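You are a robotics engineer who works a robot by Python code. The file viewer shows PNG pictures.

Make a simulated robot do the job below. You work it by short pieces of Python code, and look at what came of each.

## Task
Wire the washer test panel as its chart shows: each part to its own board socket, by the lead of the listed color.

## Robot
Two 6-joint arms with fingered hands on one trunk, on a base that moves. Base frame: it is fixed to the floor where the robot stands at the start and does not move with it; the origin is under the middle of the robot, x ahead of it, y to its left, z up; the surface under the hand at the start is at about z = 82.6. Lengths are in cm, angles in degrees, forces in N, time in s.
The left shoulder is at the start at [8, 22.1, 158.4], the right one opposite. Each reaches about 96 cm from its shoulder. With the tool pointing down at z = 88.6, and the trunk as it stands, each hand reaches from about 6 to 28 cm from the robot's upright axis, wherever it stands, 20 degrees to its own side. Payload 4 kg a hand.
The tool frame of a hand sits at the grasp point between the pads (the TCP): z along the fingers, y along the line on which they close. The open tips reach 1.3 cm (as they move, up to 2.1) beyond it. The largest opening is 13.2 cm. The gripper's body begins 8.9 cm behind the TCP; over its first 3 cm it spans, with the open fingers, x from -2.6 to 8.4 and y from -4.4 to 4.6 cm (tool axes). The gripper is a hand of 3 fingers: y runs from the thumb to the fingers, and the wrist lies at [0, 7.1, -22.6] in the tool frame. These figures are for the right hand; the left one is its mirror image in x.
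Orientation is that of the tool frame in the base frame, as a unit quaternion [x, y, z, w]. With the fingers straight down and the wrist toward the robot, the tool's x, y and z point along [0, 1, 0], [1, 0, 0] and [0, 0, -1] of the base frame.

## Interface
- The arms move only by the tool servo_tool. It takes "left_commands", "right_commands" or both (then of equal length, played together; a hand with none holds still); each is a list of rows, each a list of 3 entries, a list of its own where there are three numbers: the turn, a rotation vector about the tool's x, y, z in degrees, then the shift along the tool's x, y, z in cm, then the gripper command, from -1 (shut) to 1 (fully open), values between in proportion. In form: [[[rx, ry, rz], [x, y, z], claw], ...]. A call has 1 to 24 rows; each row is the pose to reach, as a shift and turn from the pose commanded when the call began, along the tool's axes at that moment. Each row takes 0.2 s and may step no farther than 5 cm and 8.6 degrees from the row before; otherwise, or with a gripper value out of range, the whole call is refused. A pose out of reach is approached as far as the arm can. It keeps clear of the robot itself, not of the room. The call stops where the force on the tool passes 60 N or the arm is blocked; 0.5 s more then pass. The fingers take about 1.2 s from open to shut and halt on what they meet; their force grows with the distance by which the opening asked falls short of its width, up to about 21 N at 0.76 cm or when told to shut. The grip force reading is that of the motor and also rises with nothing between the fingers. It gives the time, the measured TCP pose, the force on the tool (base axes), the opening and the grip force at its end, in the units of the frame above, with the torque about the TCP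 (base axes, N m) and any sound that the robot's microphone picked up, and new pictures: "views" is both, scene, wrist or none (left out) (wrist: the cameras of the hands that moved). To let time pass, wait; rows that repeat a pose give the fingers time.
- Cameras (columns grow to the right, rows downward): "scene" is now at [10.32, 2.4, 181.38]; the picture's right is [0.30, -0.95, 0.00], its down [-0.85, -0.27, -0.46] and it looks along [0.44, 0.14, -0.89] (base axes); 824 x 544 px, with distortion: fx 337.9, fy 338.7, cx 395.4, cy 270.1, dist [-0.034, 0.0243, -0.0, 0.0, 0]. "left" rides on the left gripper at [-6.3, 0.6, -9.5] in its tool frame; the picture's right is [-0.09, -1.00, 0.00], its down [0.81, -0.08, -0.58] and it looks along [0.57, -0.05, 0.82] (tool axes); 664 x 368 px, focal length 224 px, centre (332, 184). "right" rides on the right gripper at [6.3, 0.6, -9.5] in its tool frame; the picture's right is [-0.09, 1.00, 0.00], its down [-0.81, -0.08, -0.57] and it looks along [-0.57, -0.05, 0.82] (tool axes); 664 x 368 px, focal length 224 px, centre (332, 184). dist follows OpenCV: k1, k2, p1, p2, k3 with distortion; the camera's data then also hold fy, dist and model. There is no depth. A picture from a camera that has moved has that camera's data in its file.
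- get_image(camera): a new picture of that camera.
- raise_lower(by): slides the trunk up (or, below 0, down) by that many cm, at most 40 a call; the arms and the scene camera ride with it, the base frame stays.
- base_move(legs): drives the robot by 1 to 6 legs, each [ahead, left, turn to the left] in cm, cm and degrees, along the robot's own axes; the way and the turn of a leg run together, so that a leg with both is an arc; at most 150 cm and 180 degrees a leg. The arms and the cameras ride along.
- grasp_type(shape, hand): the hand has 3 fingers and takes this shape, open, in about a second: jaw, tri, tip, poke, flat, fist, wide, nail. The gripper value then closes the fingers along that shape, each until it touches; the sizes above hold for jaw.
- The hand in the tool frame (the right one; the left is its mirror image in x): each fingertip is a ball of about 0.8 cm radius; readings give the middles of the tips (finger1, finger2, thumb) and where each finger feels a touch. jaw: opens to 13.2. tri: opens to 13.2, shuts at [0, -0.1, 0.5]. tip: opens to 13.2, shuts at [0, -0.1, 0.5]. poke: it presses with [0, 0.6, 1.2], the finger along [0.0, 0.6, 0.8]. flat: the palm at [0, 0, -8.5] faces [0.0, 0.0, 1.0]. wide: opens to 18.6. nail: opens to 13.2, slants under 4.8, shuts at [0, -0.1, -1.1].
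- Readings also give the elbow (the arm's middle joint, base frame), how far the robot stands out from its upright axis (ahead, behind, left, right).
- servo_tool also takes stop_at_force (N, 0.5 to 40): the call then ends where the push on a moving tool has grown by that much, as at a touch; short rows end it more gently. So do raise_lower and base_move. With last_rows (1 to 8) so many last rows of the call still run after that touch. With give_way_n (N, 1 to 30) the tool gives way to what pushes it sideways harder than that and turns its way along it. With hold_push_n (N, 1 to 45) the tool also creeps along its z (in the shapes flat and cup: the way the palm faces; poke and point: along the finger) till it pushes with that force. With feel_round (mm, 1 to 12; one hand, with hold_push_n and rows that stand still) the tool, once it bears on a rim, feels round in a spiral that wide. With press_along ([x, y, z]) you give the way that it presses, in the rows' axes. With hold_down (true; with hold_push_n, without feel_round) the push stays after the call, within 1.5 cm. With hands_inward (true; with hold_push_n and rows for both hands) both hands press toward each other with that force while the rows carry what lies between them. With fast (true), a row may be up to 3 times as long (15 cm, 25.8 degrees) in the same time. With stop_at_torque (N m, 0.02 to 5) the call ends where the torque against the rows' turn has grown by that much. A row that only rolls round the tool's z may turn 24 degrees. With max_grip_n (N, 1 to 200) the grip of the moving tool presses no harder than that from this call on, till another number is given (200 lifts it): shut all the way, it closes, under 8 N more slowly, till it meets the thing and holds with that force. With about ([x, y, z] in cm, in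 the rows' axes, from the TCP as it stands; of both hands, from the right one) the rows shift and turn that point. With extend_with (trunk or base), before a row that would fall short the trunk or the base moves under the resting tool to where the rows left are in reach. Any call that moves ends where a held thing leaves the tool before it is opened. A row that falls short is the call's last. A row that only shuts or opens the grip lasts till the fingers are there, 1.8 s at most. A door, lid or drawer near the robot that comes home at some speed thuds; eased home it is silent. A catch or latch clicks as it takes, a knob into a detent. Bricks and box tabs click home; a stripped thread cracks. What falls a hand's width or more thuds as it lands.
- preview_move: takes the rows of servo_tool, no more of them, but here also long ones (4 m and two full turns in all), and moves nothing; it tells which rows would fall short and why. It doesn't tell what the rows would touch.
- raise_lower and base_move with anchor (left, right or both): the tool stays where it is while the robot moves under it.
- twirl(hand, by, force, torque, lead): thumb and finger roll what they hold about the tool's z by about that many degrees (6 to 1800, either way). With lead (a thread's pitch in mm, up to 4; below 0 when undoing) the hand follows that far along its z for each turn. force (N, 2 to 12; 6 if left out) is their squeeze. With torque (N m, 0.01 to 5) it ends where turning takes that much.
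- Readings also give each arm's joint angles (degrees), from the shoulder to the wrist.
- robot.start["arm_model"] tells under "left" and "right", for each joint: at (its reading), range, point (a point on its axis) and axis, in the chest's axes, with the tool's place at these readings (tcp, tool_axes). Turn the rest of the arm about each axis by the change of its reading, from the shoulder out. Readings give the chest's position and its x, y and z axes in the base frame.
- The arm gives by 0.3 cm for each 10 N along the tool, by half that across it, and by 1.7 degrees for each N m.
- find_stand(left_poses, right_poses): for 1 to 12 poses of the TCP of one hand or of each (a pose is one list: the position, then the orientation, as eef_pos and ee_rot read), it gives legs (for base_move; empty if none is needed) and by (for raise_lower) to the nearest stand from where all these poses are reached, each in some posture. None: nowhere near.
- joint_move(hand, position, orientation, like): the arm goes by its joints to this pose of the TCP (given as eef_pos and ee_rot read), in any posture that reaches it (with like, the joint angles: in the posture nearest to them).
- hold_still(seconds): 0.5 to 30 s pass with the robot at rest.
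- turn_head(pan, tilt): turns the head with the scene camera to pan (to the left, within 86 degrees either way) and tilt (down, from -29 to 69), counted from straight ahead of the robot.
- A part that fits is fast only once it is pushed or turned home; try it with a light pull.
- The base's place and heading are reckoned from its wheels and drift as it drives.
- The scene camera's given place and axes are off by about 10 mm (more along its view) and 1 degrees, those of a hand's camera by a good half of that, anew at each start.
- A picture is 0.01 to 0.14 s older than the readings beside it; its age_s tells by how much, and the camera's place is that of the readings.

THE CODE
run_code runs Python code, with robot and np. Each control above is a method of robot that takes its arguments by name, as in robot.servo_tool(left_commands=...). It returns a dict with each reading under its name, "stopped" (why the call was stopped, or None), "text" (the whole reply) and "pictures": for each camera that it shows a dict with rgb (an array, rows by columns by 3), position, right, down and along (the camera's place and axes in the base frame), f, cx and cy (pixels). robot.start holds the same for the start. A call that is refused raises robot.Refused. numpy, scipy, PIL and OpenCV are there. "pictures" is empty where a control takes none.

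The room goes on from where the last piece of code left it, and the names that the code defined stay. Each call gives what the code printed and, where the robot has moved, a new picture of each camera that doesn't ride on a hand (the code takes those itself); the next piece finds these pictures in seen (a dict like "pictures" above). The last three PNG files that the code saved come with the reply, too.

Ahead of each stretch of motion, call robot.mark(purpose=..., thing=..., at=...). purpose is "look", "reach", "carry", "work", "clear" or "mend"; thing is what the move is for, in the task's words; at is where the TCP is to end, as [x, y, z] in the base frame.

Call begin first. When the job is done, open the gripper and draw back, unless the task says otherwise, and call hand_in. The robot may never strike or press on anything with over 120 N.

Request:
begin()

```text
The code runs in /workdir/runs/start0.
t: 0.0
left_eef_pos: [44.11, 59.41, 98.51]
left_ee_rot: [0.708, 0.707, -0.001, 0.0]
left_contact_force: [0.6, -0.1, -0.3]
left_ft_torque: [0.02, -0.01, 0.0]
left_gripper_width: 13.17
left_gripper_force: 0.1
left_shape: jaw
left_fingertips: [[-1.22, 7.37, 0.55], [1.22, 7.43, 0.48], [-0.02, -7.45, 0.35]]
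left_joint angles: [40.8, 32.1, 0.0, 52.1, -27.3, -113.9, -45.4]
left_elbow: [25.55, 37.39, 128.82]
right_eef_pos: [58.33, -3.97, 98.58]
right_ee_rot: [0.707, 0.707, -0.001, 0.0]
right_contact_force: [0.3, -0.3, -0.2]
right_ft_torque: [0.01, -0.03, -0.01]
right_gripper_width: 13.19
right_gripper_force: 0.0
right_shape: jaw
right_fingertips: [[1.19, 7.43, 0.5], [-1.2, 7.37, 0.46], [-0.01, -7.52, 0.41]]
right_joint angles: [-17.5, 40.5, 0.0, 37.2, 12.4, -115.8, 19.0]
right_elbow: [33.91, -13.73, 132.49]
trunk travel left (down, up): [-83.6, 0.4]
robot x, y, heading: [0.33, 0.04, -0.1]
stands out: [71.8, 29.0, 65.0, 30.8]
chest position: [0.59, 0.27, 158.29]
chest axes: [[1.0, 0.0, -0.0031], [0.0, 1.0, -0.0015], [0.0031, 0.0015, 1.0]]
head pan, tilt: [17.5, 62.4]
at 0 s; pictures: scene
```

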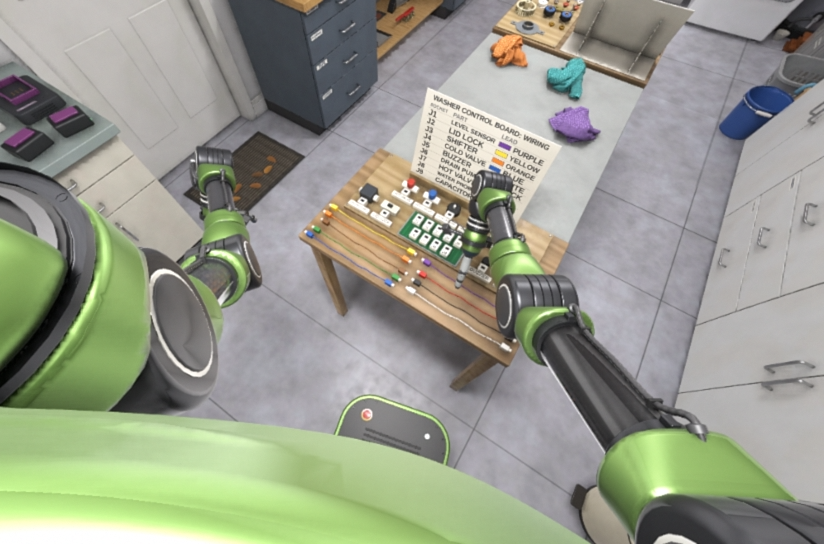

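```python
from PIL import Image
import cv2, json
print(robot.start.keys())
for k,v in robot.start.items():
    if k not in('pictures','text'): print(k, v)
def save(p,name,scale=1,crop=None):
    im=Image.fromarray(p['rgb'] if isinstance(p,dict) else p)
    if crop: im=im.crop(crop)
    if scale!=1: im=im.resize((int(im.width*scale),int(im.height*scale)),Image.LANCZOS)
    im.save(name)
r=robot.get_image(camera='scene')
print(r.keys())
S0=r['pictures']['scene']
print({k:v for k,v in S0.items() if k!='rgb'})
save(S0,'s.png',4,(290,80,590,380))
R0=robot.get_image(camera='right')['pictures']['right']
print({k:v for k,v in R0.items() if k!='rgb'})
save(R0,'r.png',2)
L0=robot.get_image(camera='left')['pictures']['left']
save(L0,'l.png',2)
```

```text
dict_keys(['stopped', 'text', 't', 'left_eef_pos', 'left_ee_rot', 'left_contact_force', 'left_ft_torque', 'left_gripper_width', 'left_gripper_force', 'left_shape', 'left_fingertips', 'left_joint angles', 'left_elbow', 'right_eef_pos', 'right_ee_rot', 'right_contact_force', 'right_ft_torque', 'right_gripper_width', 'right_gripper_force', 'right_shape', 'right_fingertips', 'right_joint angles', 'right_elbow', 'trunk travel left (down, up)', 'robot x, y, heading', 'stands out', 'chest position', 'chest axes', 'head pan, tilt', 'pictures', 'arm_model'])
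stopped None
t 0.0
left_eef_pos [44.11, 59.41, 98.51]
left_ee_rot [0.708, 0.707, -0.001, 0.0]
left_contact_force [0.6, -0.1, -0.3]
left_ft_torque [0.02, -0.01, 0.0]
left_gripper_width 13.17
left_gripper_force 0.1
left_shape jaw
left_fingertips [[-1.22, 7.37, 0.55], [1.22, 7.43, 0.48], [-0.02, -7.45, 0.35]]
left_joint angles [40.8, 32.1, 0.0, 52.1, -27.3, -113.9, -45.4]
left_elbow [25.55, 37.39, 128.82]
right_eef_pos [58.33, -3.97, 98.58]
right_ee_rot [0.707, 0.707, -0.001, 0.0]
right_contact_force [0.3, -0.3, -0.2]
right_ft_torque [0.01, -0.03, -0.01]
right_gripper_width 13.19
right_gripper_force 0.0
right_shape jaw
right_fingertips [[1.19, 7.43, 0.5], [-1.2, 7.37, 0.46], [-0.01, -7.52, 0.41]]
right_joint angles [-17.5, 40.5, 0.0, 37.2, 12.4, -115.8, 19.0]
right_elbow [33.91, -13.73, 132.49]
trunk travel left (down, up) [-83.6, 0.4]
robot x, y, heading [0.33, 0.04, -0.1]
stands out [71.8, 29.0, 65.0, 30.8]
chest position [0.59, 0.27, 158.29]
chest axes [[1.0, 0.0, -0.0031], [0.0, 1.0, -0.0015], [0.0031, 0.0015, 1.0]]
head pan, tilt [17.5, 62.4]
arm_model {'left': {'at': [40.84, 32.12, 0.0, 52.1, -27.31, -113.91, -45.36], 'range': [[-107.0, 107.0], [-66.0, 124.0], [0.0, 0.0], [2.0, 147.0], [-164.0, 164.0], [-115.0, 115.0], [-172.0, 172.0]], 'point': [[7.48, 21.83, 10.43], [7.51, 21.84, 0.07], [12.07, 25.77, -9.44], [25.12, 37.03, -29.59], [33.08, 43.91, -34.44], [50.59, 59.04, -36.7], [46.12, 59.05, -42.09]], 'axis': [[-0.0031, -0.0015, 1.0], [0.654, -0.7565, 0.0009], [0.0, 0.0, 0.0], [0.654, -0.7565, 0.0009], [-0.753, -0.6508, 0.0973], [0.5476, -0.7017, -0.4558], [0.6388, -0.0013, 0.7694]], 'slides': [False, False, False, False, False, False, False], 'tcp': [43.64, 59.08, -59.3], 'tool_axes': [[-0.0002, 1.0, 0.0018], [1.0, 0.0001, 0.0052], [0.0052, 0.0018, -1.0]]}, 'right':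 {'at': [-17.48, 40.54, 0.0, 37.21, 12.37, -115.79, 19.02], 'range': [[-107.0, 107.0], [-66.0, 124.0], [0.0, 0.0], [2.0, 147.0], [-164.0, 164.0], [-115.0, 115.0], [-172.0, 172.0]], 'point': [[7.48, -22.34, 10.36], [7.51, -22.32, 0.0], [14.52, -20.11, -8.52], [33.59, -14.09, -25.93], [43.05, -11.11, -31.93], [64.74, -4.28, -36.78], [60.27, -4.27, -42.17]], 'axis': [[0.0031, 0.0015, -1.0], [0.3004, -0.9538, -0.0005], [0.0, 0.0, 0.0], [0.3004, -0.9538, -0.0005], [0.9328, 0.2939, -0.2087], [0.2508, -0.945, -0.2101], [-0.639, 0.0014, -0.7692]], 'slides': [False, False, False, False, False, False, False], 'tcp': [57.78, -4.23, -59.38], 'tool_axes': [[-0.0001, 1.0, 0.0019], [1.0, 0.0001, 0.005], [0.005, 0.0019, -1.0]]}}
dict_keys(['stopped', 'text', 'taken', 'pictures'])
{'position': array([ 10.32,   2.4 , 181.38]), 'right': array([ 3.004e-01, -9.538e-01,  5.000e-04]), 'down': array([-0.8464, -0.2668, -0.461 ]), 'along': array([ 0.4398,  0.138 , -0.8874]), 'f': 337.9, 'cx': 395.4, 'cy': 270.1, 'fy': 338.7, 'dist': array([-0.034 ,  0.0243, -0.    ,  0.    ,  0.    ]), 'model': 'radial', 'age_s': 0.03}
{'position': array([ 58.99,   2.38, 108.22]), 'right': array([ 9.958e-01, -9.200e-02, -9.000e-04]), 'down': array([-0.0747, -0.8138,  0.5763]), 'along': array([-0.0537, -0.5738, -0.8172]), 'f': 223.5, 'cx': 332.0, 'cy': 184.0, 'age_s': 0.021}
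at 0 s; pictures: s.png, r.png, l.png
```

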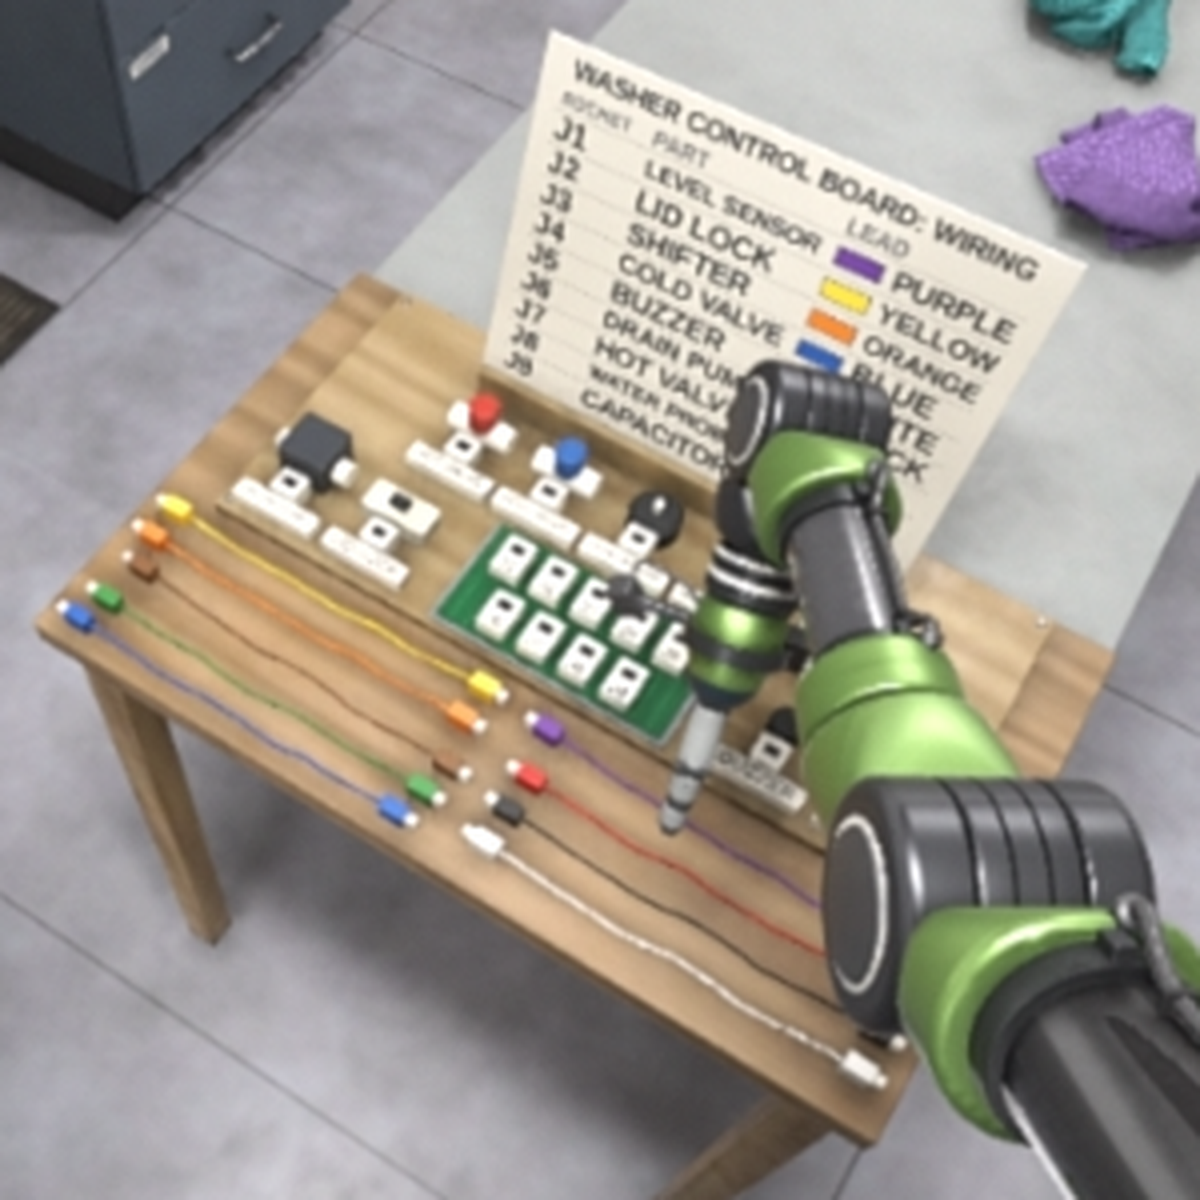

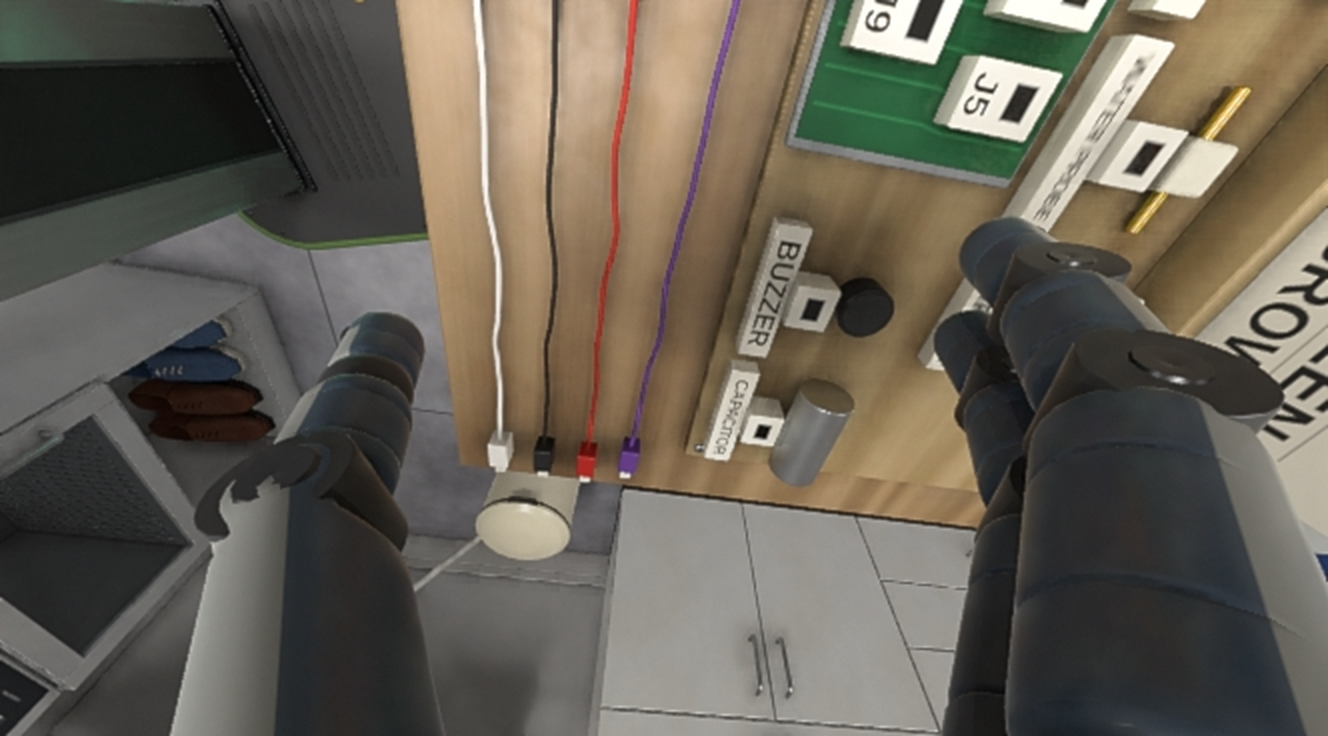

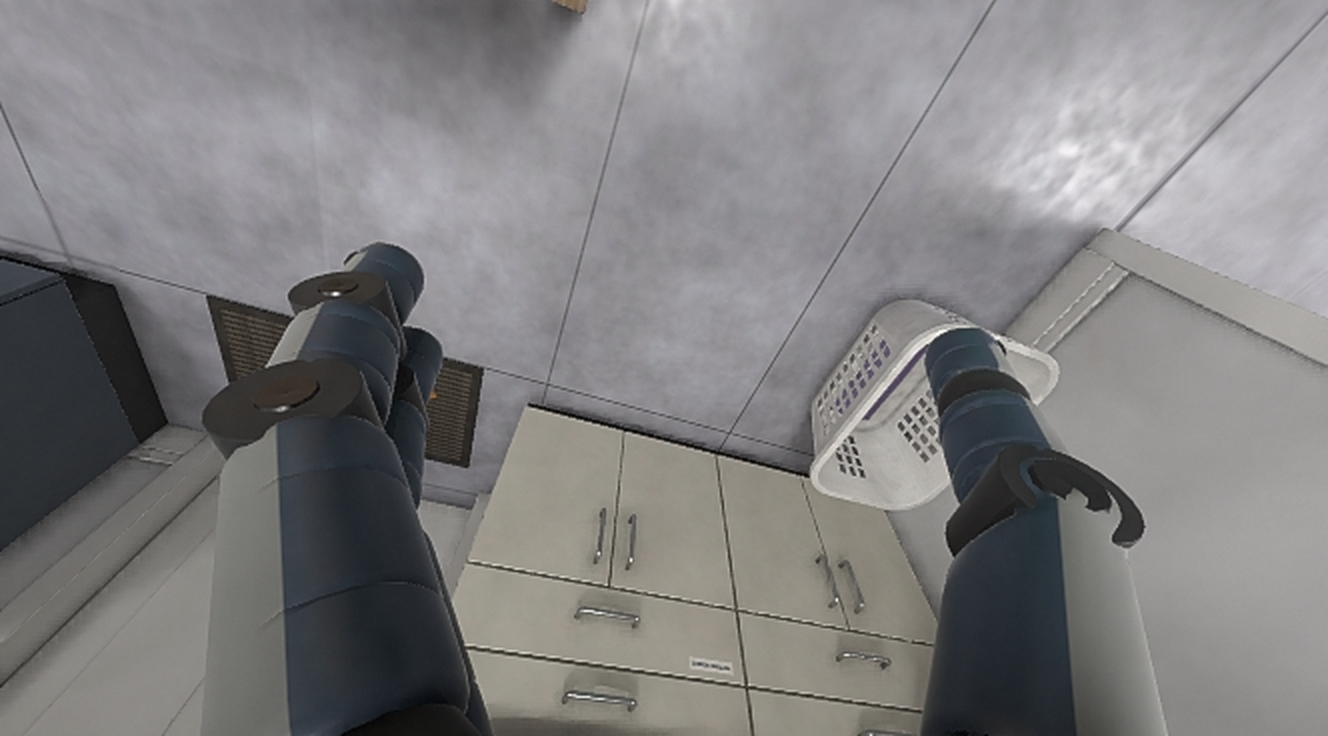

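```python
from scipy.spatial.transform import Rotation as Rot
np.set_printoptions(precision=2,suppress=True,linewidth=160)
def ray(p,u,v):
    fx=p['f']; fy=p.get('fy',fx)
    x=(u-p['cx'])/fx; y=(v-p['cy'])/fy
    if 'dist' in p:
        k1,k2=p['dist'][:2]; x0,y0=x,y
        for _ in range(10):
            r2=x*x+y*y; d=1+k1*r2+k2*r2*r2; x,y=x0/d,y0/d
    d=np.array(p['along'])+x*np.array(p['right'])+y*np.array(p['down'])
    return d/np.linalg.norm(d)
def onz(p,u,v,z):
    d=ray(p,u,v); o=np.array(p['position']); return o+d*(z-o[2])/d[2]
def proj(p,X):
    X=np.atleast_2d(np.array(X,float))-np.array(p['position'])
    z=X@np.array(p['along']); x=X@np.array(p['right'])/z; y=X@np.array(p['down'])/z
    if 'dist' in p:
        r2=x*x+y*y; d=1+p['dist'][0]*r2+p['dist'][1]*r2*r2; x=x*d;y=y*d
    return np.stack([p['cx']+p['f']*x,p['cy']+p.get('fy',p['f'])*y],-1)
def ortho(p,x0,x1,y0,y1,z,ppc=12,grid=5):
    xs=np.arange(x1,x0,-1/ppc); ys=np.arange(y1,y0,-1/ppc)
    X,Y=np.meshgrid(xs,ys,indexing='ij')
    P=np.stack([X.ravel(),Y.ravel(),np.full(X.size,z)],-1)
    uv=proj(p,P).reshape(X.shape+(2,)).astype(np.float32)
    im=cv2.remap(np.ascontiguousarray(p['rgb']),uv[...,0],uv[...,1],cv2.INTER_CUBIC)
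    if grid:
        for x in np.arange(np.ceil(x0/grid)*grid,x1,grid):
            r=int((x1-x)*ppc); cv2.line(im,(0,r),(12,r),(0,255,255),1); cv2.putText(im,'%g'%x,(14,r+4),0,0.4,(0,255,255),1)
            for y in np.arange(np.ceil(y0/grid)*grid,y1,grid):
                cv2.drawMarker(im,(int((y1-y)*ppc),r),(0,255,255),cv2.MARKER_CROSS,5,1)
        for y in np.arange(np.ceil(y0/grid)*grid,y1,grid):
            c=int((y1-y)*ppc); cv2.line(im,(c,0),(c,12),(0,255,255),1); cv2.putText(im,'%g'%y,(c-8,24),0,0.4,(0,255,255),1)
    return im
# average several scene pictures to cut the grain
def avgpic(cam,n=4):
    ps=[robot.get_image(camera=cam)['pictures'][cam] for _ in range(n)]
    p=dict(ps[-1]); p['rgb']=np.mean([q['rgb'].astype(float) for q in ps],0).round().astype(np.uint8); return p
S0=avgpic('scene'); R0=avgpic('right')
save(ortho(S0,38,95,-40,50,82.6,14),'o1.png')
save(ortho(R0,38,95,-45,10,82.6,16),'o2.png')
save(R0,'r.png',6,(220,160,440,260))
```

```text
at 0 s; pictures: o1.png, o2.png, r.png
```

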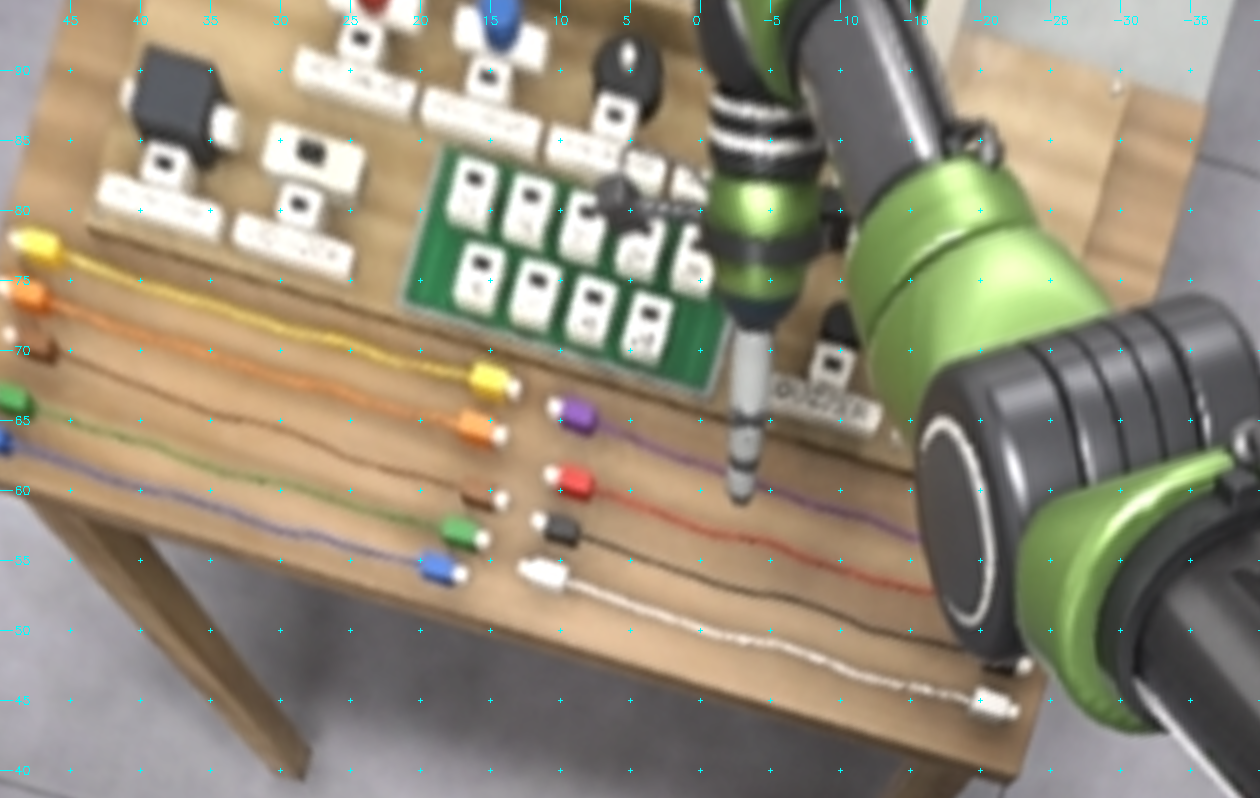

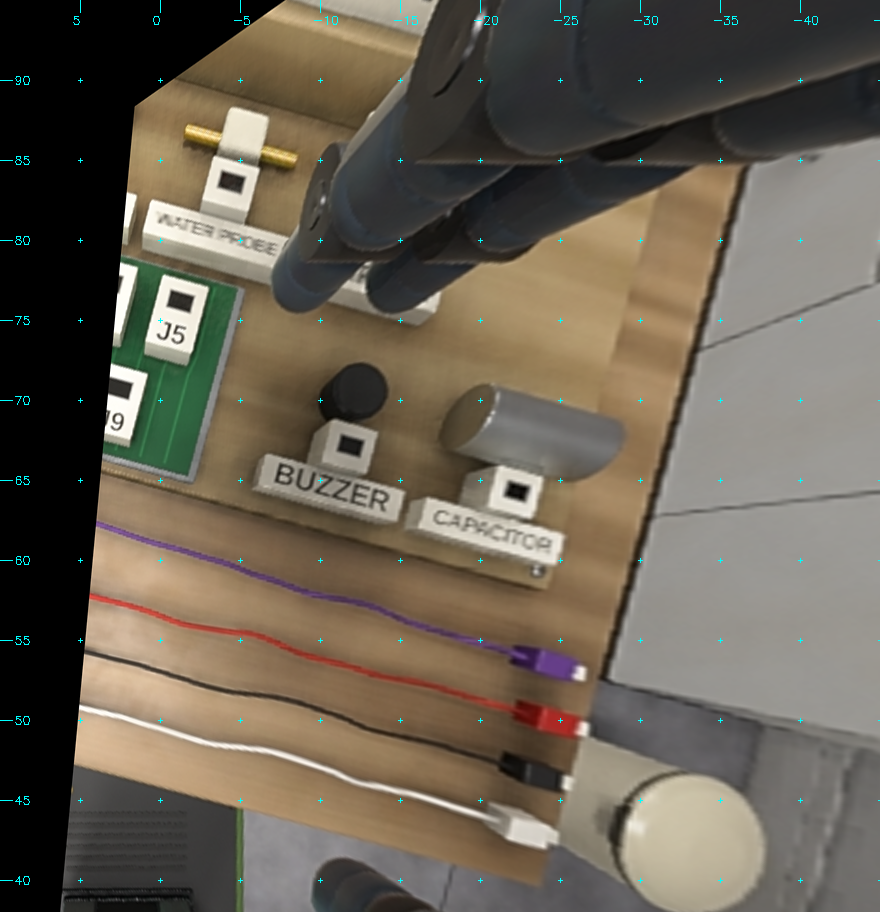

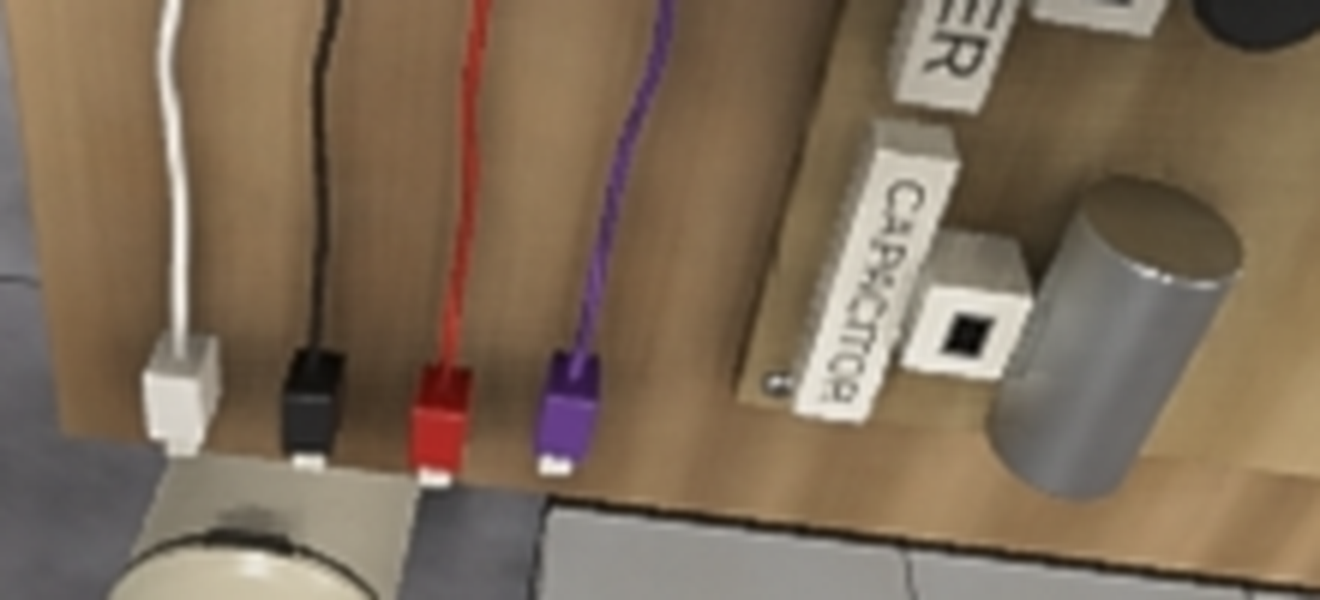

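```python
AM=robot.start['arm_model']
JI=[0,1,3,4,5,6]
def rotm(ax,deg):
    ax=np.asarray(ax,float); ax=ax/np.linalg.norm(ax); t=np.radians(deg); K=np.array([[0,-ax[2],ax[1]],[ax[2],0,-ax[0]],[-ax[1],ax[0],0]])
    return np.eye(3)+np.sin(t)*K+(1-np.cos(t))*K@K
def fk(h,q,full=False):
    m=AM[h]; R=np.eye(3); t=np.zeros(3); pts=[]; axs=[]
    for i in JI:
        p=np.array(m['point'][i]); a=np.array(m['axis'][i])
        pts.append(R@p+t); axs.append(R@a)
        Ri=rotm(a,q[i]-m['at'][i]); t=t+R@(p-Ri@p); R=R@Ri
    P=R@np.array(m['tcp'])+t; Rt=R@np.array(m['tool_axes']).T
    return (P,Rt,np.array(pts),np.array(axs)) if full else (P,Rt)
for h in('left','right'):
    m=AM[h]; P,Rt,pts,axs=fk(h,m['at'],True)
    print(h); print('joint pts in tool',(pts-P)@Rt); print('axes in tool',axs@Rt)
    q=np.zeros(7); P,Rt,pts,axs=fk(h,q,True); print('zero',pts,axs,P,Rt)
def ik(h,P,R,q0,it=60,lim=True):
    q=np.array(q0,float); rg=np.array(AM[h]['range'])
    for _ in range(it):
        p,r,pts,axs=fk(h,q,True)
        e=np.r_[P-p,20*Rot.from_matrix(R@r.T).as_rotvec()]
        if np.linalg.norm(e)<0.01: break
        J=np.vstack([np.cross(axs,p-pts).T,20*axs.T])
        dq=J.T@np.linalg.solve(J@J.T+0.5*np.eye(6),e)
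        s=np.abs(dq).max(); dq*=min(1,0.4/s)
        q[JI]+=np.degrees(dq)
        if lim: q=np.clip(q,rg[:,0],rg[:,1])
    return q,np.linalg.norm(e)
print(robot.start['text'])
```

```text
left
joint pts in tool [[-37.12 -35.8  -69.99]
 [-37.13 -35.83 -59.62]
 [-21.99 -18.37 -29.85]
 [-15.12 -10.43 -24.94]
 [ -0.     7.07 -22.56]
 [  0.     2.57 -17.2 ]]
axes in tool [[ 0.    0.   -1.  ]
 [-0.76  0.65  0.  ]
 [-0.76  0.65  0.  ]
 [-0.65 -0.75 -0.1 ]
 [-0.7   0.55  0.46]
 [-0.    0.64 -0.77]]
zero [[  7.48  21.83  10.43]
 [  7.51  21.84   0.07]
 [ 11.42  21.9  -37.42]
 [  7.66  21.92 -48.37]
 [  7.73  21.95 -71.62]
 [  7.76  21.96 -78.62]] [[-0. -0.  1.]
 [ 0. -1. -0.]
 [ 0. -1. -0.]
 [-0. -0.  1.]
 [ 0. -1. -0.]
 [-0. -0.  1.]] [ 16.89  21.98 -93.42] [[-0.    0.76  0.65]
 [ 1.   -0.    0.  ]
 [ 0.    0.65 -0.76]]
right
joint pts in tool [[-17.97 -49.95 -70.03]
 [-17.97 -49.97 -59.67]
 [ -9.79 -24.02 -33.59]
 [ -6.83 -14.59 -27.54]
 [ -0.01   7.07 -22.57]
 [ -0.01   2.58 -17.2 ]]
axes in tool [[-0.   -0.    1.  ]
 [-0.95  0.3   0.  ]
 [-0.95  0.3   0.  ]
 [ 0.29  0.93  0.21]
 [-0.95  0.25  0.21]
 [ 0.   -0.64  0.77]]
zero [[  7.48 -22.34  10.36]
 [  7.51 -22.32   0.  ]
 [ 11.43 -22.26 -37.48]
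 [  7.67 -22.25 -48.45]
 [  7.75 -22.22 -71.7 ]
 [  7.77 -22.21 -78.7 ]] [[ 0.  0. -1.]
 [ 0. -1. -0.]
 [ 0. -1. -0.]
 [ 0.  0. -1.]
 [-0. -1. -0.]
 [ 0.  0. -1.]] [ 16.9  -22.18 -93.5 ] [[ 0.    0.76  0.65]
 [ 1.   -0.    0.  ]
 [ 0.    0.65 -0.76]]
t: 0.0
left_eef_pos: [44.11, 59.41, 98.51]
left_ee_rot: [0.708, 0.707, -0.001, 0.0]
left_contact_force: [0.6, -0.1, -0.3]
left_ft_torque: [0.02, -0.01, 0.0]
left_gripper_width: 13.17
left_gripper_force: 0.1
left_shape: jaw
left_fingertips: [[-1.22, 7.37, 0.55], [1.22, 7.43, 0.48], [-0.02, -7.45, 0.35]]
left_joint angles: [40.8, 32.1, 0.0, 52.1, -27.3, -113.9, -45.4]
left_elbow: [25.55, 37.39, 128.82]
right_eef_pos: [58.33, -3.97, 98.58]
right_ee_rot: [0.707, 0.707, -0.001, 0.0]
right_contact_force: [0.3, -0.3, -0.2]
right_ft_torque: [0.01, -0.03, -0.01]
right_gripper_width: 13.19
right_gripper_force: 0.0
right_shape: jaw
right_fingertips: [[1.19, 7.43, 0.5], [-1.2, 7.37, 0.46], [-0.01, -7.52, 0.41]]
right_joint angles: [-17.5, 40.5, 0.0, 37.2, 12.4, -115.8, 19.0]
right_elbow: [33.91, -13.73, 132.49]
trunk travel left (down, up): [-83.6, 0.4]
robot x, y, heading: [0.33, 0.04, -0.1]
stands out: [71.8, 29.0, 65.0, 30.8]
chest position: [0.59, 0.27, 158.29]
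chest axes: [[1.0, 0.0, -0.0031], [0.0, 1.0, -0.0015], [0.0031, 0.0015, 1.0]]
head pan, tilt: [17.5, 62.4]
at 0 s; pictures: none, as the robot has not moved
```

```python
def sc(u,v): return (290+u/4-0.375,80+v/4-0.375)
cs={'FL':(38,627),'FR':(876,1140),'BL':(362,272),'BR':(1115,652)}
C={k:onz(S0,*sc(*v),82.6) for k,v in cs.items()}
print(C)
V=(C['FL']-C['FR']); print(np.linalg.norm(V)); V/=np.linalg.norm(V); U=np.cross(V,[0,0,1]); O=(C['FL']+C['FR'])/2; O[2]=0
print(O,U,np.degrees(np.arctan2(U[1],U[0])))
def tf(P): d=np.array(P)-O; return np.array([d@U,d@V,d[2]])
print({k:tf(v) for k,v in C.items()})
pl={'yellowL':(175,508),'orangeL':(152,535),'brownL':(145,568),'greenL':(107,597),'blueL':(77,616),'yellowR':(485,685),'orangeR':(462,716),'brownR':(447,763),'greenR':(422,789),'blueR':(393,810),'purpleL':(548,729),'redL':(530,777),'blackL':(507,809),'whiteL':(485,841),'whiteR':(860,1067)}
for k,v in pl.items(): print(k,tf(onz(S0,*sc(*v),83.5)))
so={'pump':(290,485),'lid':(379,532),'hot':(463,446),'cold':(549,491),'level':(638,540),'J1':(517,552),'J2':(557,574),'J6':(504,605),'J7':(544,629),'J8':(585,653),'J9':(627,677),'buzzer':(772,751)}
for k,v in so.items(): print(k,tf(onz(S0,*sc(*v),85.8)))
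# triangulate the buzzer hole
def tri(obs):
    A=np.zeros((3,3));b=np.zeros(3)
    for p,u,v in obs:
        d=ray(p,u,v); M=np.eye(3)-np.outer(d,d); A+=M; b+=M@np.array(p['position'])
    X=np.linalg.solve(A,b); return X,[np.linalg.norm(np.cross(ray(p,u,v),X-np.array(p['position']))) for p,u,v in obs]
print(tri([(S0,*sc(772,751)),(R0,812/2,310/2)]))
print(tri([(S0,*sc(860,1067)),(R0,500/2,450/2)]))
print(tri([(S0,*sc(627,677)),(R0,925/2,15/2)]))
save(S0,'s.png',4,(300,330,520,544))
```

```text
{'FL': array([61.79, 53.72, 82.6 ]), 'FR': array([ 39.81, -22.7 ,  82.6 ]), 'BL': array([110.95,  40.56,  82.6 ]), 'BR': array([ 87.52, -36.22,  82.6 ])}
79.51695392020903
[50.8  15.51  0.  ] [ 0.96 -0.28  0.  ] -16.049569915259514
{'FL': array([-0.  , 39.76, 82.6 ]), 'FR': array([ -0.  , -39.76,  82.6 ]), 'BL': array([50.88, 40.7 , 82.6 ]), 'BR': array([ 49.59, -39.56,  82.6 ])}
yellowL [16.27 37.28 83.5 ]
orangeL [12.76 37.11 83.5 ]
brownL [ 9.61 35.36 83.5 ]
greenL [ 5.38 36.19 83.5 ]
blueL [ 2.41 37.1  83.5 ]
yellowR [16.07  3.93 83.5 ]
orangeR [12.49  3.92 83.5 ]
brownR [ 8.13  2.57 83.5 ]
greenR [ 5.03  2.96 83.5 ]
blueR [ 2.19  3.86 83.5 ]
purpleL [15.39 -2.67 83.5 ]
redL [10.78 -3.74 83.5 ]
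blackL [ 7.31 -3.7  83.5 ]
whiteL [ 3.97 -3.73 83.5 ]
whiteR [  3.87 -36.38  83.5 ]
pump [22.75 28.86 85.8 ]
lid [22.86 19.29 85.8 ]
hot [35.04 18.39 85.8 ]
cold [34.95  9.23 85.8 ]
level [34.65 -0.02 85.8 ]
J1 [27.71  8.11 85.8 ]
J2 [27.64  4.03 85.8 ]
J6 [22.41  6.14 85.8 ]
J7 [22.22  2.06 85.8 ]
J8 [22.08 -2.01 85.8 ]
J9 [21.99 -6.08 85.8 ]
buzzer [ 22.42 -19.19  85.8 ]
(array([65.42, -8.78, 88.38]), [np.float64(0.08758475580590983), np.float64(0.0875847558058971)])
(array([ 44.35, -20.53,  84.3 ]), [np.float64(0.247354939477229), np.float64(0.24735493947722428)])
(array([66.76,  3.05, 91.37]), [np.float64(0.47159610349368053), np.float64(0.47159610349368003)])
at 0 s; pictures: s.png
```

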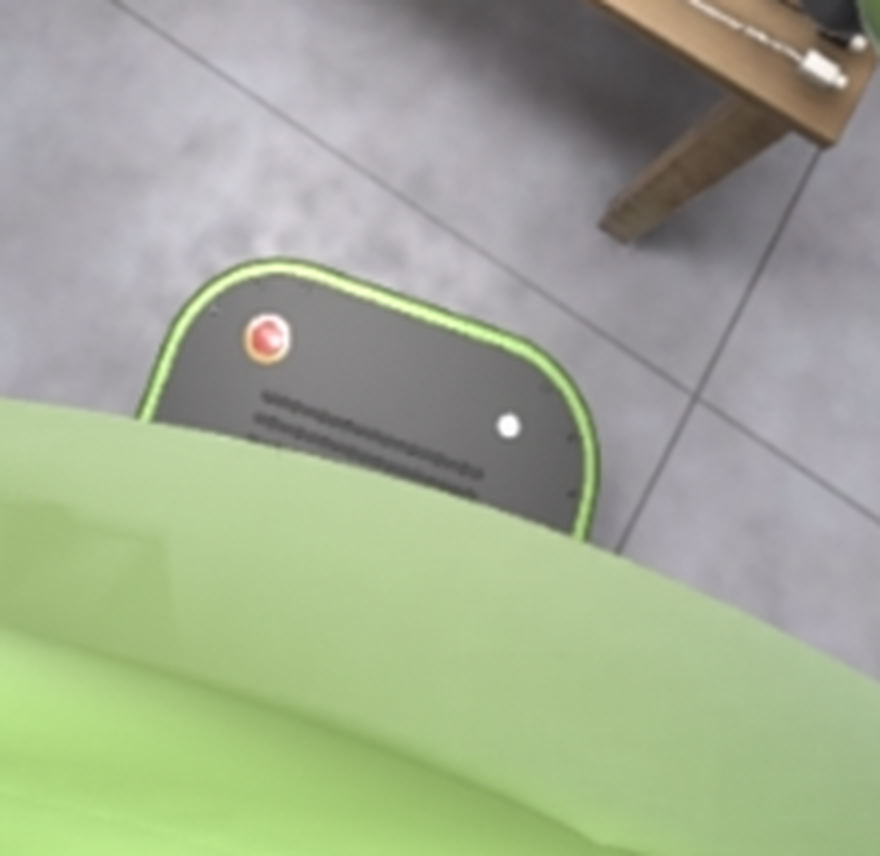

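```python
WR=np.array([0,7.07,-22.57])
Z0={h:fk(h,np.zeros(7),True) for h in AM}
def aik(h,P,R):
    """analytic IK in chest frame; returns list of q (both wrist flips)"""
    P0,R0_,pts,axs=Z0[h]; S=pts[1]; W=P+R@WR; d=W-S
    sg=1 if h=='left' else -1
    yaw=np.degrees(np.arctan2(d[1],d[0])); r=np.hypot(d[0],d[1]); 
    a=(pts[2]-pts[1])[[0,2]]; b=(pts[4]-pts[2])[[0,2]]; la,lb=np.linalg.norm(a),np.linalg.norm(b); D=np.hypot(r,d[2])
    if D>=la+lb: return []
    ang=lambda v:np.degrees(np.arctan2(v[0],-v[1]))
    el=np.degrees(np.arccos((D*D-la*la-lb*lb)/(2*la*lb)))
    q4=el-(ang(b)-ang(a))
    q2=ang([r,d[2]])-np.degrees(np.arctan2(lb*np.sin(np.radians(el)),la+lb*np.cos(np.radians(el))))-ang(a)
    Rf=rotm([0,0,1],yaw)@rotm([0,-1,0],q2+q4)
    M=Rf.T@R@R0_.T
    e=Rot.from_matrix(M).as_euler('ZYZ',degrees=True)
    out=[]
    for (A,B,Cc) in (e,(e[0]+180,-e[1],e[2]+180)):
        w=lambda x:(x+180)%360-180
        out.append(np.array([sg*yaw,q2,0,q4,w(sg*A),-B,w(sg*Cc)]))
    return out
def margin(h,q):
    rg=np.array(AM[h]['range'])[JI]; return np.min(np.minimum(q[JI]-rg[:,0],rg[:,1]-q[JI]))
def Rtool(ysign,th,yaw=0):
    t=np.radians(th); z=np.array([0,np.sin(t),-np.cos(t)]); y=np.array([ysign,0,0.]); return rotm([0,0,1],yaw)@np.stack([np.cross(y,z),y,z],1)
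import warnings; warnings.simplefilter('ignore')
print(aik('right',*fk('right',AM['right']['at'])),aik('left',*fk('left',AM['left']['at'])))
def best(h,Pt,R,d,v,H):
    s=aik(h,np.array(Pt)-np.array([-d,v,H]),R)
    if not s: return None
    return max(s,key=lambda q:margin(h,q)+ (5 if q[5]<0 else 0))
for ys in(-1,1):
  for d,H in((35,125),(35,135),(45,125),(35,110),(25,135)):
    print('--- y',ys,'d',d,'H',H)
    for nm,Pt,th in [('pick outer',(2,37,84),45),('pick outer',(16,37,84),45),('pick in',(2,-3.5,84),45),('pick in',(16,-3.5,84),45),('ins',(22,29,88),-45),('ins',(35,18,88),-45),('ins',(35,-9,88),-45),('ins',(22,-6,88),-45),('ins+',(22,-6,88),45),('ins+',(35,18,88),45)]:
        q=best('left',Pt,Rtool(ys,th),d,0,H)
        print(nm,Pt,th,None if q is None else (q.round(0),round(margin('left',q))))
```

```text
.  ,   37.24,   12.37, -115.83,   18.98]), array([ -17.5 ,   40.55,    0.  ,   37.24, -167.63,  115.83, -161.02])] [array([  40.81,   32.14,    0.  ,   52.1 ,  -27.28, -113.96,  -45.28]), array([ 40.81,  32.14,   0.  ,  52.1 , 152.72, 113.96, 134.72])]
--- y -1 d 35 H 125
pick outer (2, 37, 84) 45 (array([ -2., -21.,   0., 137., -37., -70., 163.]), 9)
pick outer (16, 37, 84) 45 (array([ -1.,   1.,   0., 117., 144.,  72., -19.]), 20)
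pick in (2, -3.5, 84) 45 (array([ -62.,   16.,    0.,   97.,  -62., -111., -161.]), 4)
pick in (16, -3.5, 84) 45 (array([-49.,  28.,   0.,  78., 122.,  98.,  18.]), 17)
ins (22, 29, 88) -45 (array([  29.,   20.,    0.,   98., -129.,   89.,    2.]), 26)
ins (35, 18, 88) -45 (array([  12.,   32.,    0.,   78., -136.,   73.,    6.]), 28)
ins (35, -9, 88) -45 (array([ -15.,   33.,    0.,   76.,   25.,  -58., -151.]), 21)
ins (22, -6, 88) -45 (array([ -16.,   14.,    0.,  107.,   22.,  -68., -145.]), 27)
ins+ (22, -6, 88) 45 (array([-46.,  40.,   0.,  65., 123.,  95.,  18.]), 20)
ins+ (35, 18, 88) 45 (array([-20.,  36.,   0.,  72., 132.,  76.,   1.]), 32)
--- y -1 d 35 H 135
pick outer (2, 37, 84) 45 (array([ -2., -24.,   0., 122., 137.,  56.,  -4.]), 25)
pick outer (16, 37, 84) 45 (array([ -1.,  -3.,   0., 103., 139.,  58.,  -8.]), 25)
pick in (2, -3.5, 84) 45 (array([ -62.,   14.,    0.,   83.,  -58., -103., -147.]), 12)
pick in (16, -3.5, 84) 45 (array([ -49.,   28.,    0.,   62.,  -57.,  -89., -148.]), 24)
ins (22, 29, 88) -45 (array([  29.,   16.,    0.,   87., -127.,   79.,  -10.]), 36)
ins (35, 18, 88) -45 (array([  12.,   30.,    0.,   65., -131.,   62.,   -6.]), 33)
ins (35, -9, 88) -45 (array([ -15.,   32.,    0.,   62.,   31.,  -44., -160.]), 12)
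ins (22, -6, 88) -45 (array([ -16.,    9.,    0.,   95.,   26.,  -53., -153.]), 19)
ins+ (22, -6, 88) 45 (array([-46.,  40.,   0.,  49., 123.,  86.,  32.]), 29)
ins+ (35, 18, 88) 45 (array([-20.,  35.,   0.,  57., 127.,  66.,  14.]), 37)
--- y -1 d 45 H 125
pick outer (2, 37, 84) 45 (array([ -1.,  -5.,   0., 123., 144.,  72., -19.]), 20)
pick outer (16, 37, 84) 45 (array([ -1.,  15.,   0.,  98., 143.,  68., -17.]), 21)
pick in (2, -3.5, 84) 45 (array([ -52.,   24.,    0.,   85.,  -59., -101., -162.]), 10)
pick in (16, -3.5, 84) 45 (array([-42.,  41.,   0.,  55., 123.,  87.,  23.]), 28)
ins (22, 29, 88) -45 (array([  24.,   33.,    0.,   76., -130.,   80.,   -2.]), 34)
ins (35, 18, 88) -45 (array([  10.,   53.,    0.,   41., -132.,   60.,   -5.]), 32)
ins (35, -9, 88) -45 (array([ -13.,   54.,    0.,   38., -146.,   43.,   15.]), 18)
ins (22, -6, 88) -45 (array([ -13.,   28.,    0.,   86.,   26.,  -62., -151.]), 21)
ins+ (22, -6, 88) 45 (array([ -40.,   60.,    0.,   27.,  -57.,  -80., -150.]), 22)
ins+ (35, 18, 88) 45 (array([-17.,  60.,   0.,  26., 126.,  60.,  17.]), 24)
--- y -1 d 35 H 110
pick outer (2, 37, 84) 45 (array([ -2.,  -3.,   0., 153., -35., -98., 143.]), -6)
pick outer (16, 37, 84) 45 (array([ -1.,  14.,   0., 129., -34., -93., 146.]), 18)
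pick in (2, -3.5, 84) 45 (array([ -62.,   27.,    0.,  109.,  -72., -120.,  176.]), -5)
pick in (16, -3.5, 84) 45 (array([-49.,  37.,   0.,  90., 118., 108.,  -0.]), 7)
ins (22, 29, 88) -45 (array([  29.,   32.,    0.,  107.,   53., -102., -161.]), 11)
ins (35, 18, 88) -45 (array([  12.,   42.,    0.,   88., -138.,   87.,   20.]), 26)
ins (35, -9, 88) -45 (array([ -15.,   43.,    0.,   86.,   21.,  -75., -143.]), 29)
ins (22, -6, 88) -45 (array([ -16.,   27.,    0.,  116.,   20.,  -89., -137.]), 26)
ins+ (22, -6, 88) 45 (array([-46.,  48.,   0.,  76., 120., 105.,   2.]), 10)
ins+ (35, 18, 88) 45 (array([-20.,  45.,   0.,  82., 133.,  89., -14.]), 26)
--- y -1 d 25 H 135
pick outer (2, 37, 84) 45 (array([ -4., -41.,   0., 130., 132.,  52.,   4.]), 17)
pick outer (16, 37, 84) 45 (array([ -2., -18.,   0., 117., 138.,  58.,  -6.]), 26)
pick in (2, -3.5, 84) 45 (array([ -73.,    7.,    0.,   91.,  -58., -114., -142.]), 1)
pick in (16, -3.5, 84) 45 (array([ -57.,   17.,    0.,   79.,  -58.,  -99., -148.]), 16)
ins (22, 29, 88) -45 (array([  35.,    3.,    0.,  103., -125.,   87.,  -11.]), 28)
ins (35, 18, 88) -45 (array([  15.,   14.,    0.,   89., -133.,   70.,   -1.]), 31)
ins (35, -9, 88) -45 (array([ -18.,   15.,    0.,   88.,   24.,  -50., -151.]), 21)
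ins (22, -6, 88) -45 (array([ -20.,   -5.,    0.,  112.,   21.,  -53., -147.]), 25)
ins+ (22, -6, 88) 45 (array([ -53.,   26.,    0.,   71.,  -58.,  -97., -152.]), 18)
ins+ (35, 18, 88) 45 (array([-24.,  18.,   0.,  84., 129.,  75.,   8.]), 35)
--- y 1 d 35 H 125
pick outer (2, 37, 84) 45 (array([  -1.,    1.,    0.,  116.,  -71., -146.,  -34.]), -31)
pick outer (16, 37, 84) 45 (array([  -1.,   21.,    0.,   89.,  -62., -143.,  -23.]), -28)
pick in (2, -3.5, 84) 45 (array([ -48.,   28.,    0.,   78.,   24., -162.,   84.]), -47)
pick in (16, -3.5, 84) 45 (array([ -39.,   50.,    0.,   40.,   -1., -147.,   56.]), -32)
ins (22, 29, 88) -45 (array([  22.,   40.,    0.,   65.,   39., -156.,  -11.]), -41)
ins (35, 18, 88) -45 None
ins (35, -9, 88) -45 None
ins (22, -6, 88) -45 (array([ -12.,   34.,    0.,   75.,   63., -132.,   30.]), -17)
ins+ (22, -6, 88) 45 None
ins+ (35, 18, 88) 45 None
--- y 1 d 35 H 135
pick outer (2, 37, 84) 45 (array([  -1.,   -3.,    0.,  103.,  -52., -138.,  -10.]), -23)
pick outer (16, 37, 84) 45 (array([  -1.,   19.,    0.,   75.,  -47., -134.,   -3.]), -19)
pick in (2, -3.5, 84) 45 (array([ -48.,   28.,    0.,   62.,   13., -146.,   73.]), -31)
pick in (16, -3.5, 84) 45 None
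ins (22, 29, 88) -45 (array([  22.,   40.,    0.,   48.,   24., -142.,  -28.]), -27)
ins (35, 18, 88) -45 None
ins (35, -9, 88) -45 None
ins (22, -6, 88) -45 (array([ -12.,   32.,    0.,   61.,   53., -124.,   13.]), -9)
ins+ (22, -6, 88) 45 None
ins+ (35, 18, 88) 45 None
--- y 1 d 45 H 125
pick outer (2, 37, 84) 45 (array([  -1.,   15.,    0.,   98.,  -65., -145.,  -27.]), -30)
pick outer (16, 37, 84) 45 (array([  -1.,   38.,    0.,   61.,  -51., -137.,   -9.]), -22)
pick in (2, -3.5, 84) 45 (array([ -42.,   42.,    0.,   55.,    3., -154.,   61.]), -39)
pick in (16, -3.5, 84) 45 None
ins (22, 29, 88) -45 None
ins (35, 18, 88) -45 None
ins (35, -9, 88) -45 None
ins (22, -6, 88) -45 (array([ -10.,   56.,    0.,   34.,   50., -123.,    9.]), -8)
ins+ (22, -6, 88) 45 None
ins+ (35, 18, 88) 45 None
--- y 1 d 35 H 110
pick outer (2, 37, 84) 45 (array([  -1.,   14.,    0.,  129., -111., -146.,  -81.]), -31)
pick outer (16, 37, 84) 45 (array([  -1.,   31.,    0.,  101.,  -93., -148.,  -61.]), -33)
pick in (2, -3.5, 84) 45 (array([ -48.,   37.,    0.,   90.,  118., -172.,  180.]), -57)
pick in (16, -3.5, 84) 45 (array([ -39.,   53.,    0.,   59.,   -3., -169.,   54.]), -54)
ins (22, 29, 88) -45 (array([  22.,   48.,    0.,   75.,   89., -165.,   42.]), -50)
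ins (35, 18, 88) -45 (array([  10.,   69.,    0.,   33.,   49., -146.,    3.]), -31)
ins (35, -9, 88) -45 (array([ -12.,   72.,    0.,   28.,   56., -127.,   19.]), -12)
ins (22, -6, 88) -45 (array([ -12.,   44.,    0.,   85.,   81., -138.,   56.]), -23)
ins+ (22, -6, 88) 45 (array([ -38.,   74.,    0.,   22.,   -4., -154.,   52.]), -39)
ins+ (35, 18, 88) 45 None
--- y 1 d 25 H 135
pick outer (2, 37, 84) 45 (array([  -2.,  -18.,    0.,  117.,  -50., -138.,   -8.]), -23)
pick outer (16, 37, 84) 45 (array([  -1.,    4.,    0.,   96.,  -51., -137.,   -9.]), -22)
pick in (2, -3.5, 84) 45 (array([ -57.,   17.,    0.,   78.,   29., -148.,   92.]), -33)
pick in (16, -3.5, 84) 45 (array([ -46.,   34.,    0.,   52.,    8., -143.,   66.]), -28)
ins (22, 29, 88) -45 (array([  26.,   22.,    0.,   78.,   27., -154.,  -25.]), -39)
ins (35, 18, 88) -45 (array([  11.,   39.,    0.,   50.,   36., -137.,  -13.]), -22)
ins (35, -9, 88) -45 (array([ -14.,   41.,    0.,   47.,   51., -118.,    9.]), -3)
ins (22, -6, 88) -45 (array([ -14.,   16.,    0.,   87.,   59., -127.,   24.]), -12)
ins+ (22, -6, 88) 45 (array([ -43.,   49.,    0.,   31.,    4., -137.,   62.]), -22)
ins+ (35, 18, 88) 45 (array([ -18.,   45.,    0.,   39.,  -26., -136.,   25.]), -21)
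at 0 s; pictures: none, as the robot has not moved
```

```python
picksL=[(2.3,36.5,84),(16.3,36.5,84),(3.9,-3.5,84),(15.4,-3.5,84)]
insL=[(27,8,88),(21.5,19,88),(27,0,88),(34,9,88),(27,-8,88),(21.5,28.5,88),(34,18.4,88),(21.5,-2,88),(21.5,-6,88),(34,0,88),(34,9.2,88)]
def fam(h,Pt,R,d,v,H):
    s=aik(h,np.array(Pt)-np.array([-d,v,H]),R)
    s=[q for q in s if (q[5]<0 and q[6]<0) or (q[5]>0 and q[4]<0)]
    if not s: return None,-99
    q=max(s,key=lambda q:margin(h,q)); return q,margin(h,q)
for d in(25,30,35,40):
  for H in(130,135,140,145,150,155):
    mp=[fam('left',P,Rtool(-1,55),d,0,H)[1] for P in picksL]; mi=[fam('left',P,Rtool(-1,-35),d,0,H)[1] for P in insL]
    print(d,H,np.round(mp),np.round(mi))
```

```text
25 130 [ -0. -99.  -3.   9.] [10. 22. 20. 11. 30. 23. 19. 24. 27. 17. 11.]
25 135 [ 7. -7.  1. 13.] [11. 23. 17. 13. 29. 29. 20. 23. 30. 14. 13.]
25 140 [15.  2.  5. 18.] [13. 24. 14. 15. 27. 30. 22. 21. 28. 11. 15.]
25 145 [23. 11. 10. 24.] [16. 27. 11. 18. 25. 32. 25. 18. 26.  9. 18.]
25 150 [ 32.  22.  18. -99.] [20. 30. 10. 23. 22. 34. 29. 14. 24. 13. 23.]
25 155 [ 40.  34. -99. -99.] [26. 34. 16. 30. 17. 37. 36.  8. 20. 22. 30.]
30 130 [ -7. -99.   3.  15.] [10. 21. 18. 12. 27. 27. 19. 23. 28. 15. 12.]
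30 135 [  1. -99.   6.  19.] [12. 22. 15. 13. 25. 28. 20. 21. 26. 12. 14.]
30 140 [ 9.  0. 11. 23.] [14. 23. 12. 16. 23. 29. 23. 18. 24.  8. 16.]
30 145 [17. 10. 16. 15.] [17. 26.  8. 19. 21. 31. 26. 14. 22. 11. 19.]
30 150 [ 27.  21.  24. -99.] [21. 29. 12. 25. 17. 33. 31. 10. 18. 17. 25.]
30 155 [ 38.  35. -99. -99.] [28. 34. 20. 36.  9. 37. 38. 12. 13. 31. 36.]
35 130 [-99. -99.   8.  17.] [11. 20. 16. 13. 24. 26. 19. 21. 25. 12. 13.]
35 135 [ -4. -99.  12.  24.] [12. 21. 13. 15. 22. 27. 21. 18. 23.  9. 15.]
35 140 [ 4. -0. 16. 29.] [14. 23.  9. 17. 20. 28. 24. 15. 21. 10. 18.]
35 145 [ 13.  10.  22. -99.] [18. 25. 10. 22. 16. 30. 28. 11. 18. 15. 22.]
35 150 [ 24.  22. -99. -99.] [23. 29. 16. 31. 10. 34. 35.  9. 13. 26. 31.]
35 155 [ 35.  38. -99. -99.] [ 32.  35.  26. -99.  19.  39. -99.  16.  11. -99. -99.]
40 130 [-99. -99.  13.  20.] [11. 19. 14. 14. 21. 25. 20. 18. 23.  9. 14.]
40 135 [ -7. -99.  17.  30.] [13. 21. 10. 17. 19. 26. 23. 16. 20. 10. 17.]
40 140 [  1.   0.  22. -99.] [16. 23.  9. 21. 16. 28. 27. 12. 17. 15. 21.]
40 145 [ 11.  11.  26. -99.] [20. 26. 13. 30. 11. 31. 25.  8. 14. 26. 30.]
40 150 [ 21.  26. -99. -99.] [ 27.  30.  21. -99.  15.  35. -99.  13.   8. -99. -99.]
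40 155 [ 34.  23. -99. -99.] [ 25.  38.  15. -99. -99.  36. -99.  23.  19. -99. -99.]
at 0 s; pictures: none, as the robot has not moved
```

```python
def pose_list(P,R): return list(map(float,P))+list(map(float,Rot.from_matrix(R).as_quat()))
d,H=28,146
off=np.array([d+0.59,0.27,158.29-H])
for nm,Ls in (('pick',[pose_list(np.array(P)+off,Rtool(-1,55)) for P in picksL]),('ins',[pose_list(np.array(P)+off,Rtool(-1,-35)) for P in insL])):
    r=robot.find_stand(left_poses=Ls); print(nm,r['text'])
robot.mark(purpose='reach',thing='purple lead',at=[58.3,-4.0,98.6])
r=robot.grasp_type(shape='tip',hand='right'); print(r['text'])
save(robot.get_image(camera='right')['pictures']['right'],'r.png',2)
```

```text
pick legs: [[7.5, -22.5, 0.0]]
by: 0.0
ins legs: [[7.5, 0.0, 0.0]]
by: 0.0
t: 0.9
left_eef_pos: [44.07, 59.37, 98.47]
left_ee_rot: [0.708, 0.707, -0.001, 0.0]
left_contact_force: [-0.5, 0.3, 1.2]
left_ft_torque: [0.0, -0.02, 0.03]
left_gripper_width: 13.17
left_gripper_force: 0.1
left_shape: jaw
left_fingertips: [[-1.22, 7.37, 0.55], [1.22, 7.43, 0.48], [-0.02, -7.45, 0.35]]
left_joint angles: [40.8, 32.1, 0.0, 52.0, -27.3, -113.9, -45.4]
left_elbow: [25.55, 37.39, 128.82]
right_eef_pos: [58.34, -4.0, 98.57]
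right_ee_rot: [0.707, 0.707, -0.001, 0.0]
right_contact_force: [-0.5, -0.5, -0.6]
right_ft_torque: [0.0, -0.04, -0.03]
right_gripper_width: 13.19
right_gripper_force: 0.1
right_shape: tip
right_fingertips: [[1.19, 7.43, 0.5], [-1.2, 7.37, 0.46], [-0.01, -7.52, 0.41]]
right_joint angles: [-17.5, 40.7, 0.0, 36.9, 12.3, -115.7, 19.0]
right_elbow: [33.98, -13.81, 132.5]
trunk travel left (down, up): [-83.6, 0.4]
robot x, y, heading: [0.33, 0.04, -0.1]
stands out: [71.8, 29.0, 65.0, 30.8]
chest position: [0.58, 0.27, 158.29]
chest axes: [[1.0, 0.0, -0.0031], [0.0, 1.0, -0.0015], [0.0031, 0.0015, 1.0]]
head pan, tilt: [17.5, 62.4]
at 1 s; pictures: scene, r.png
```

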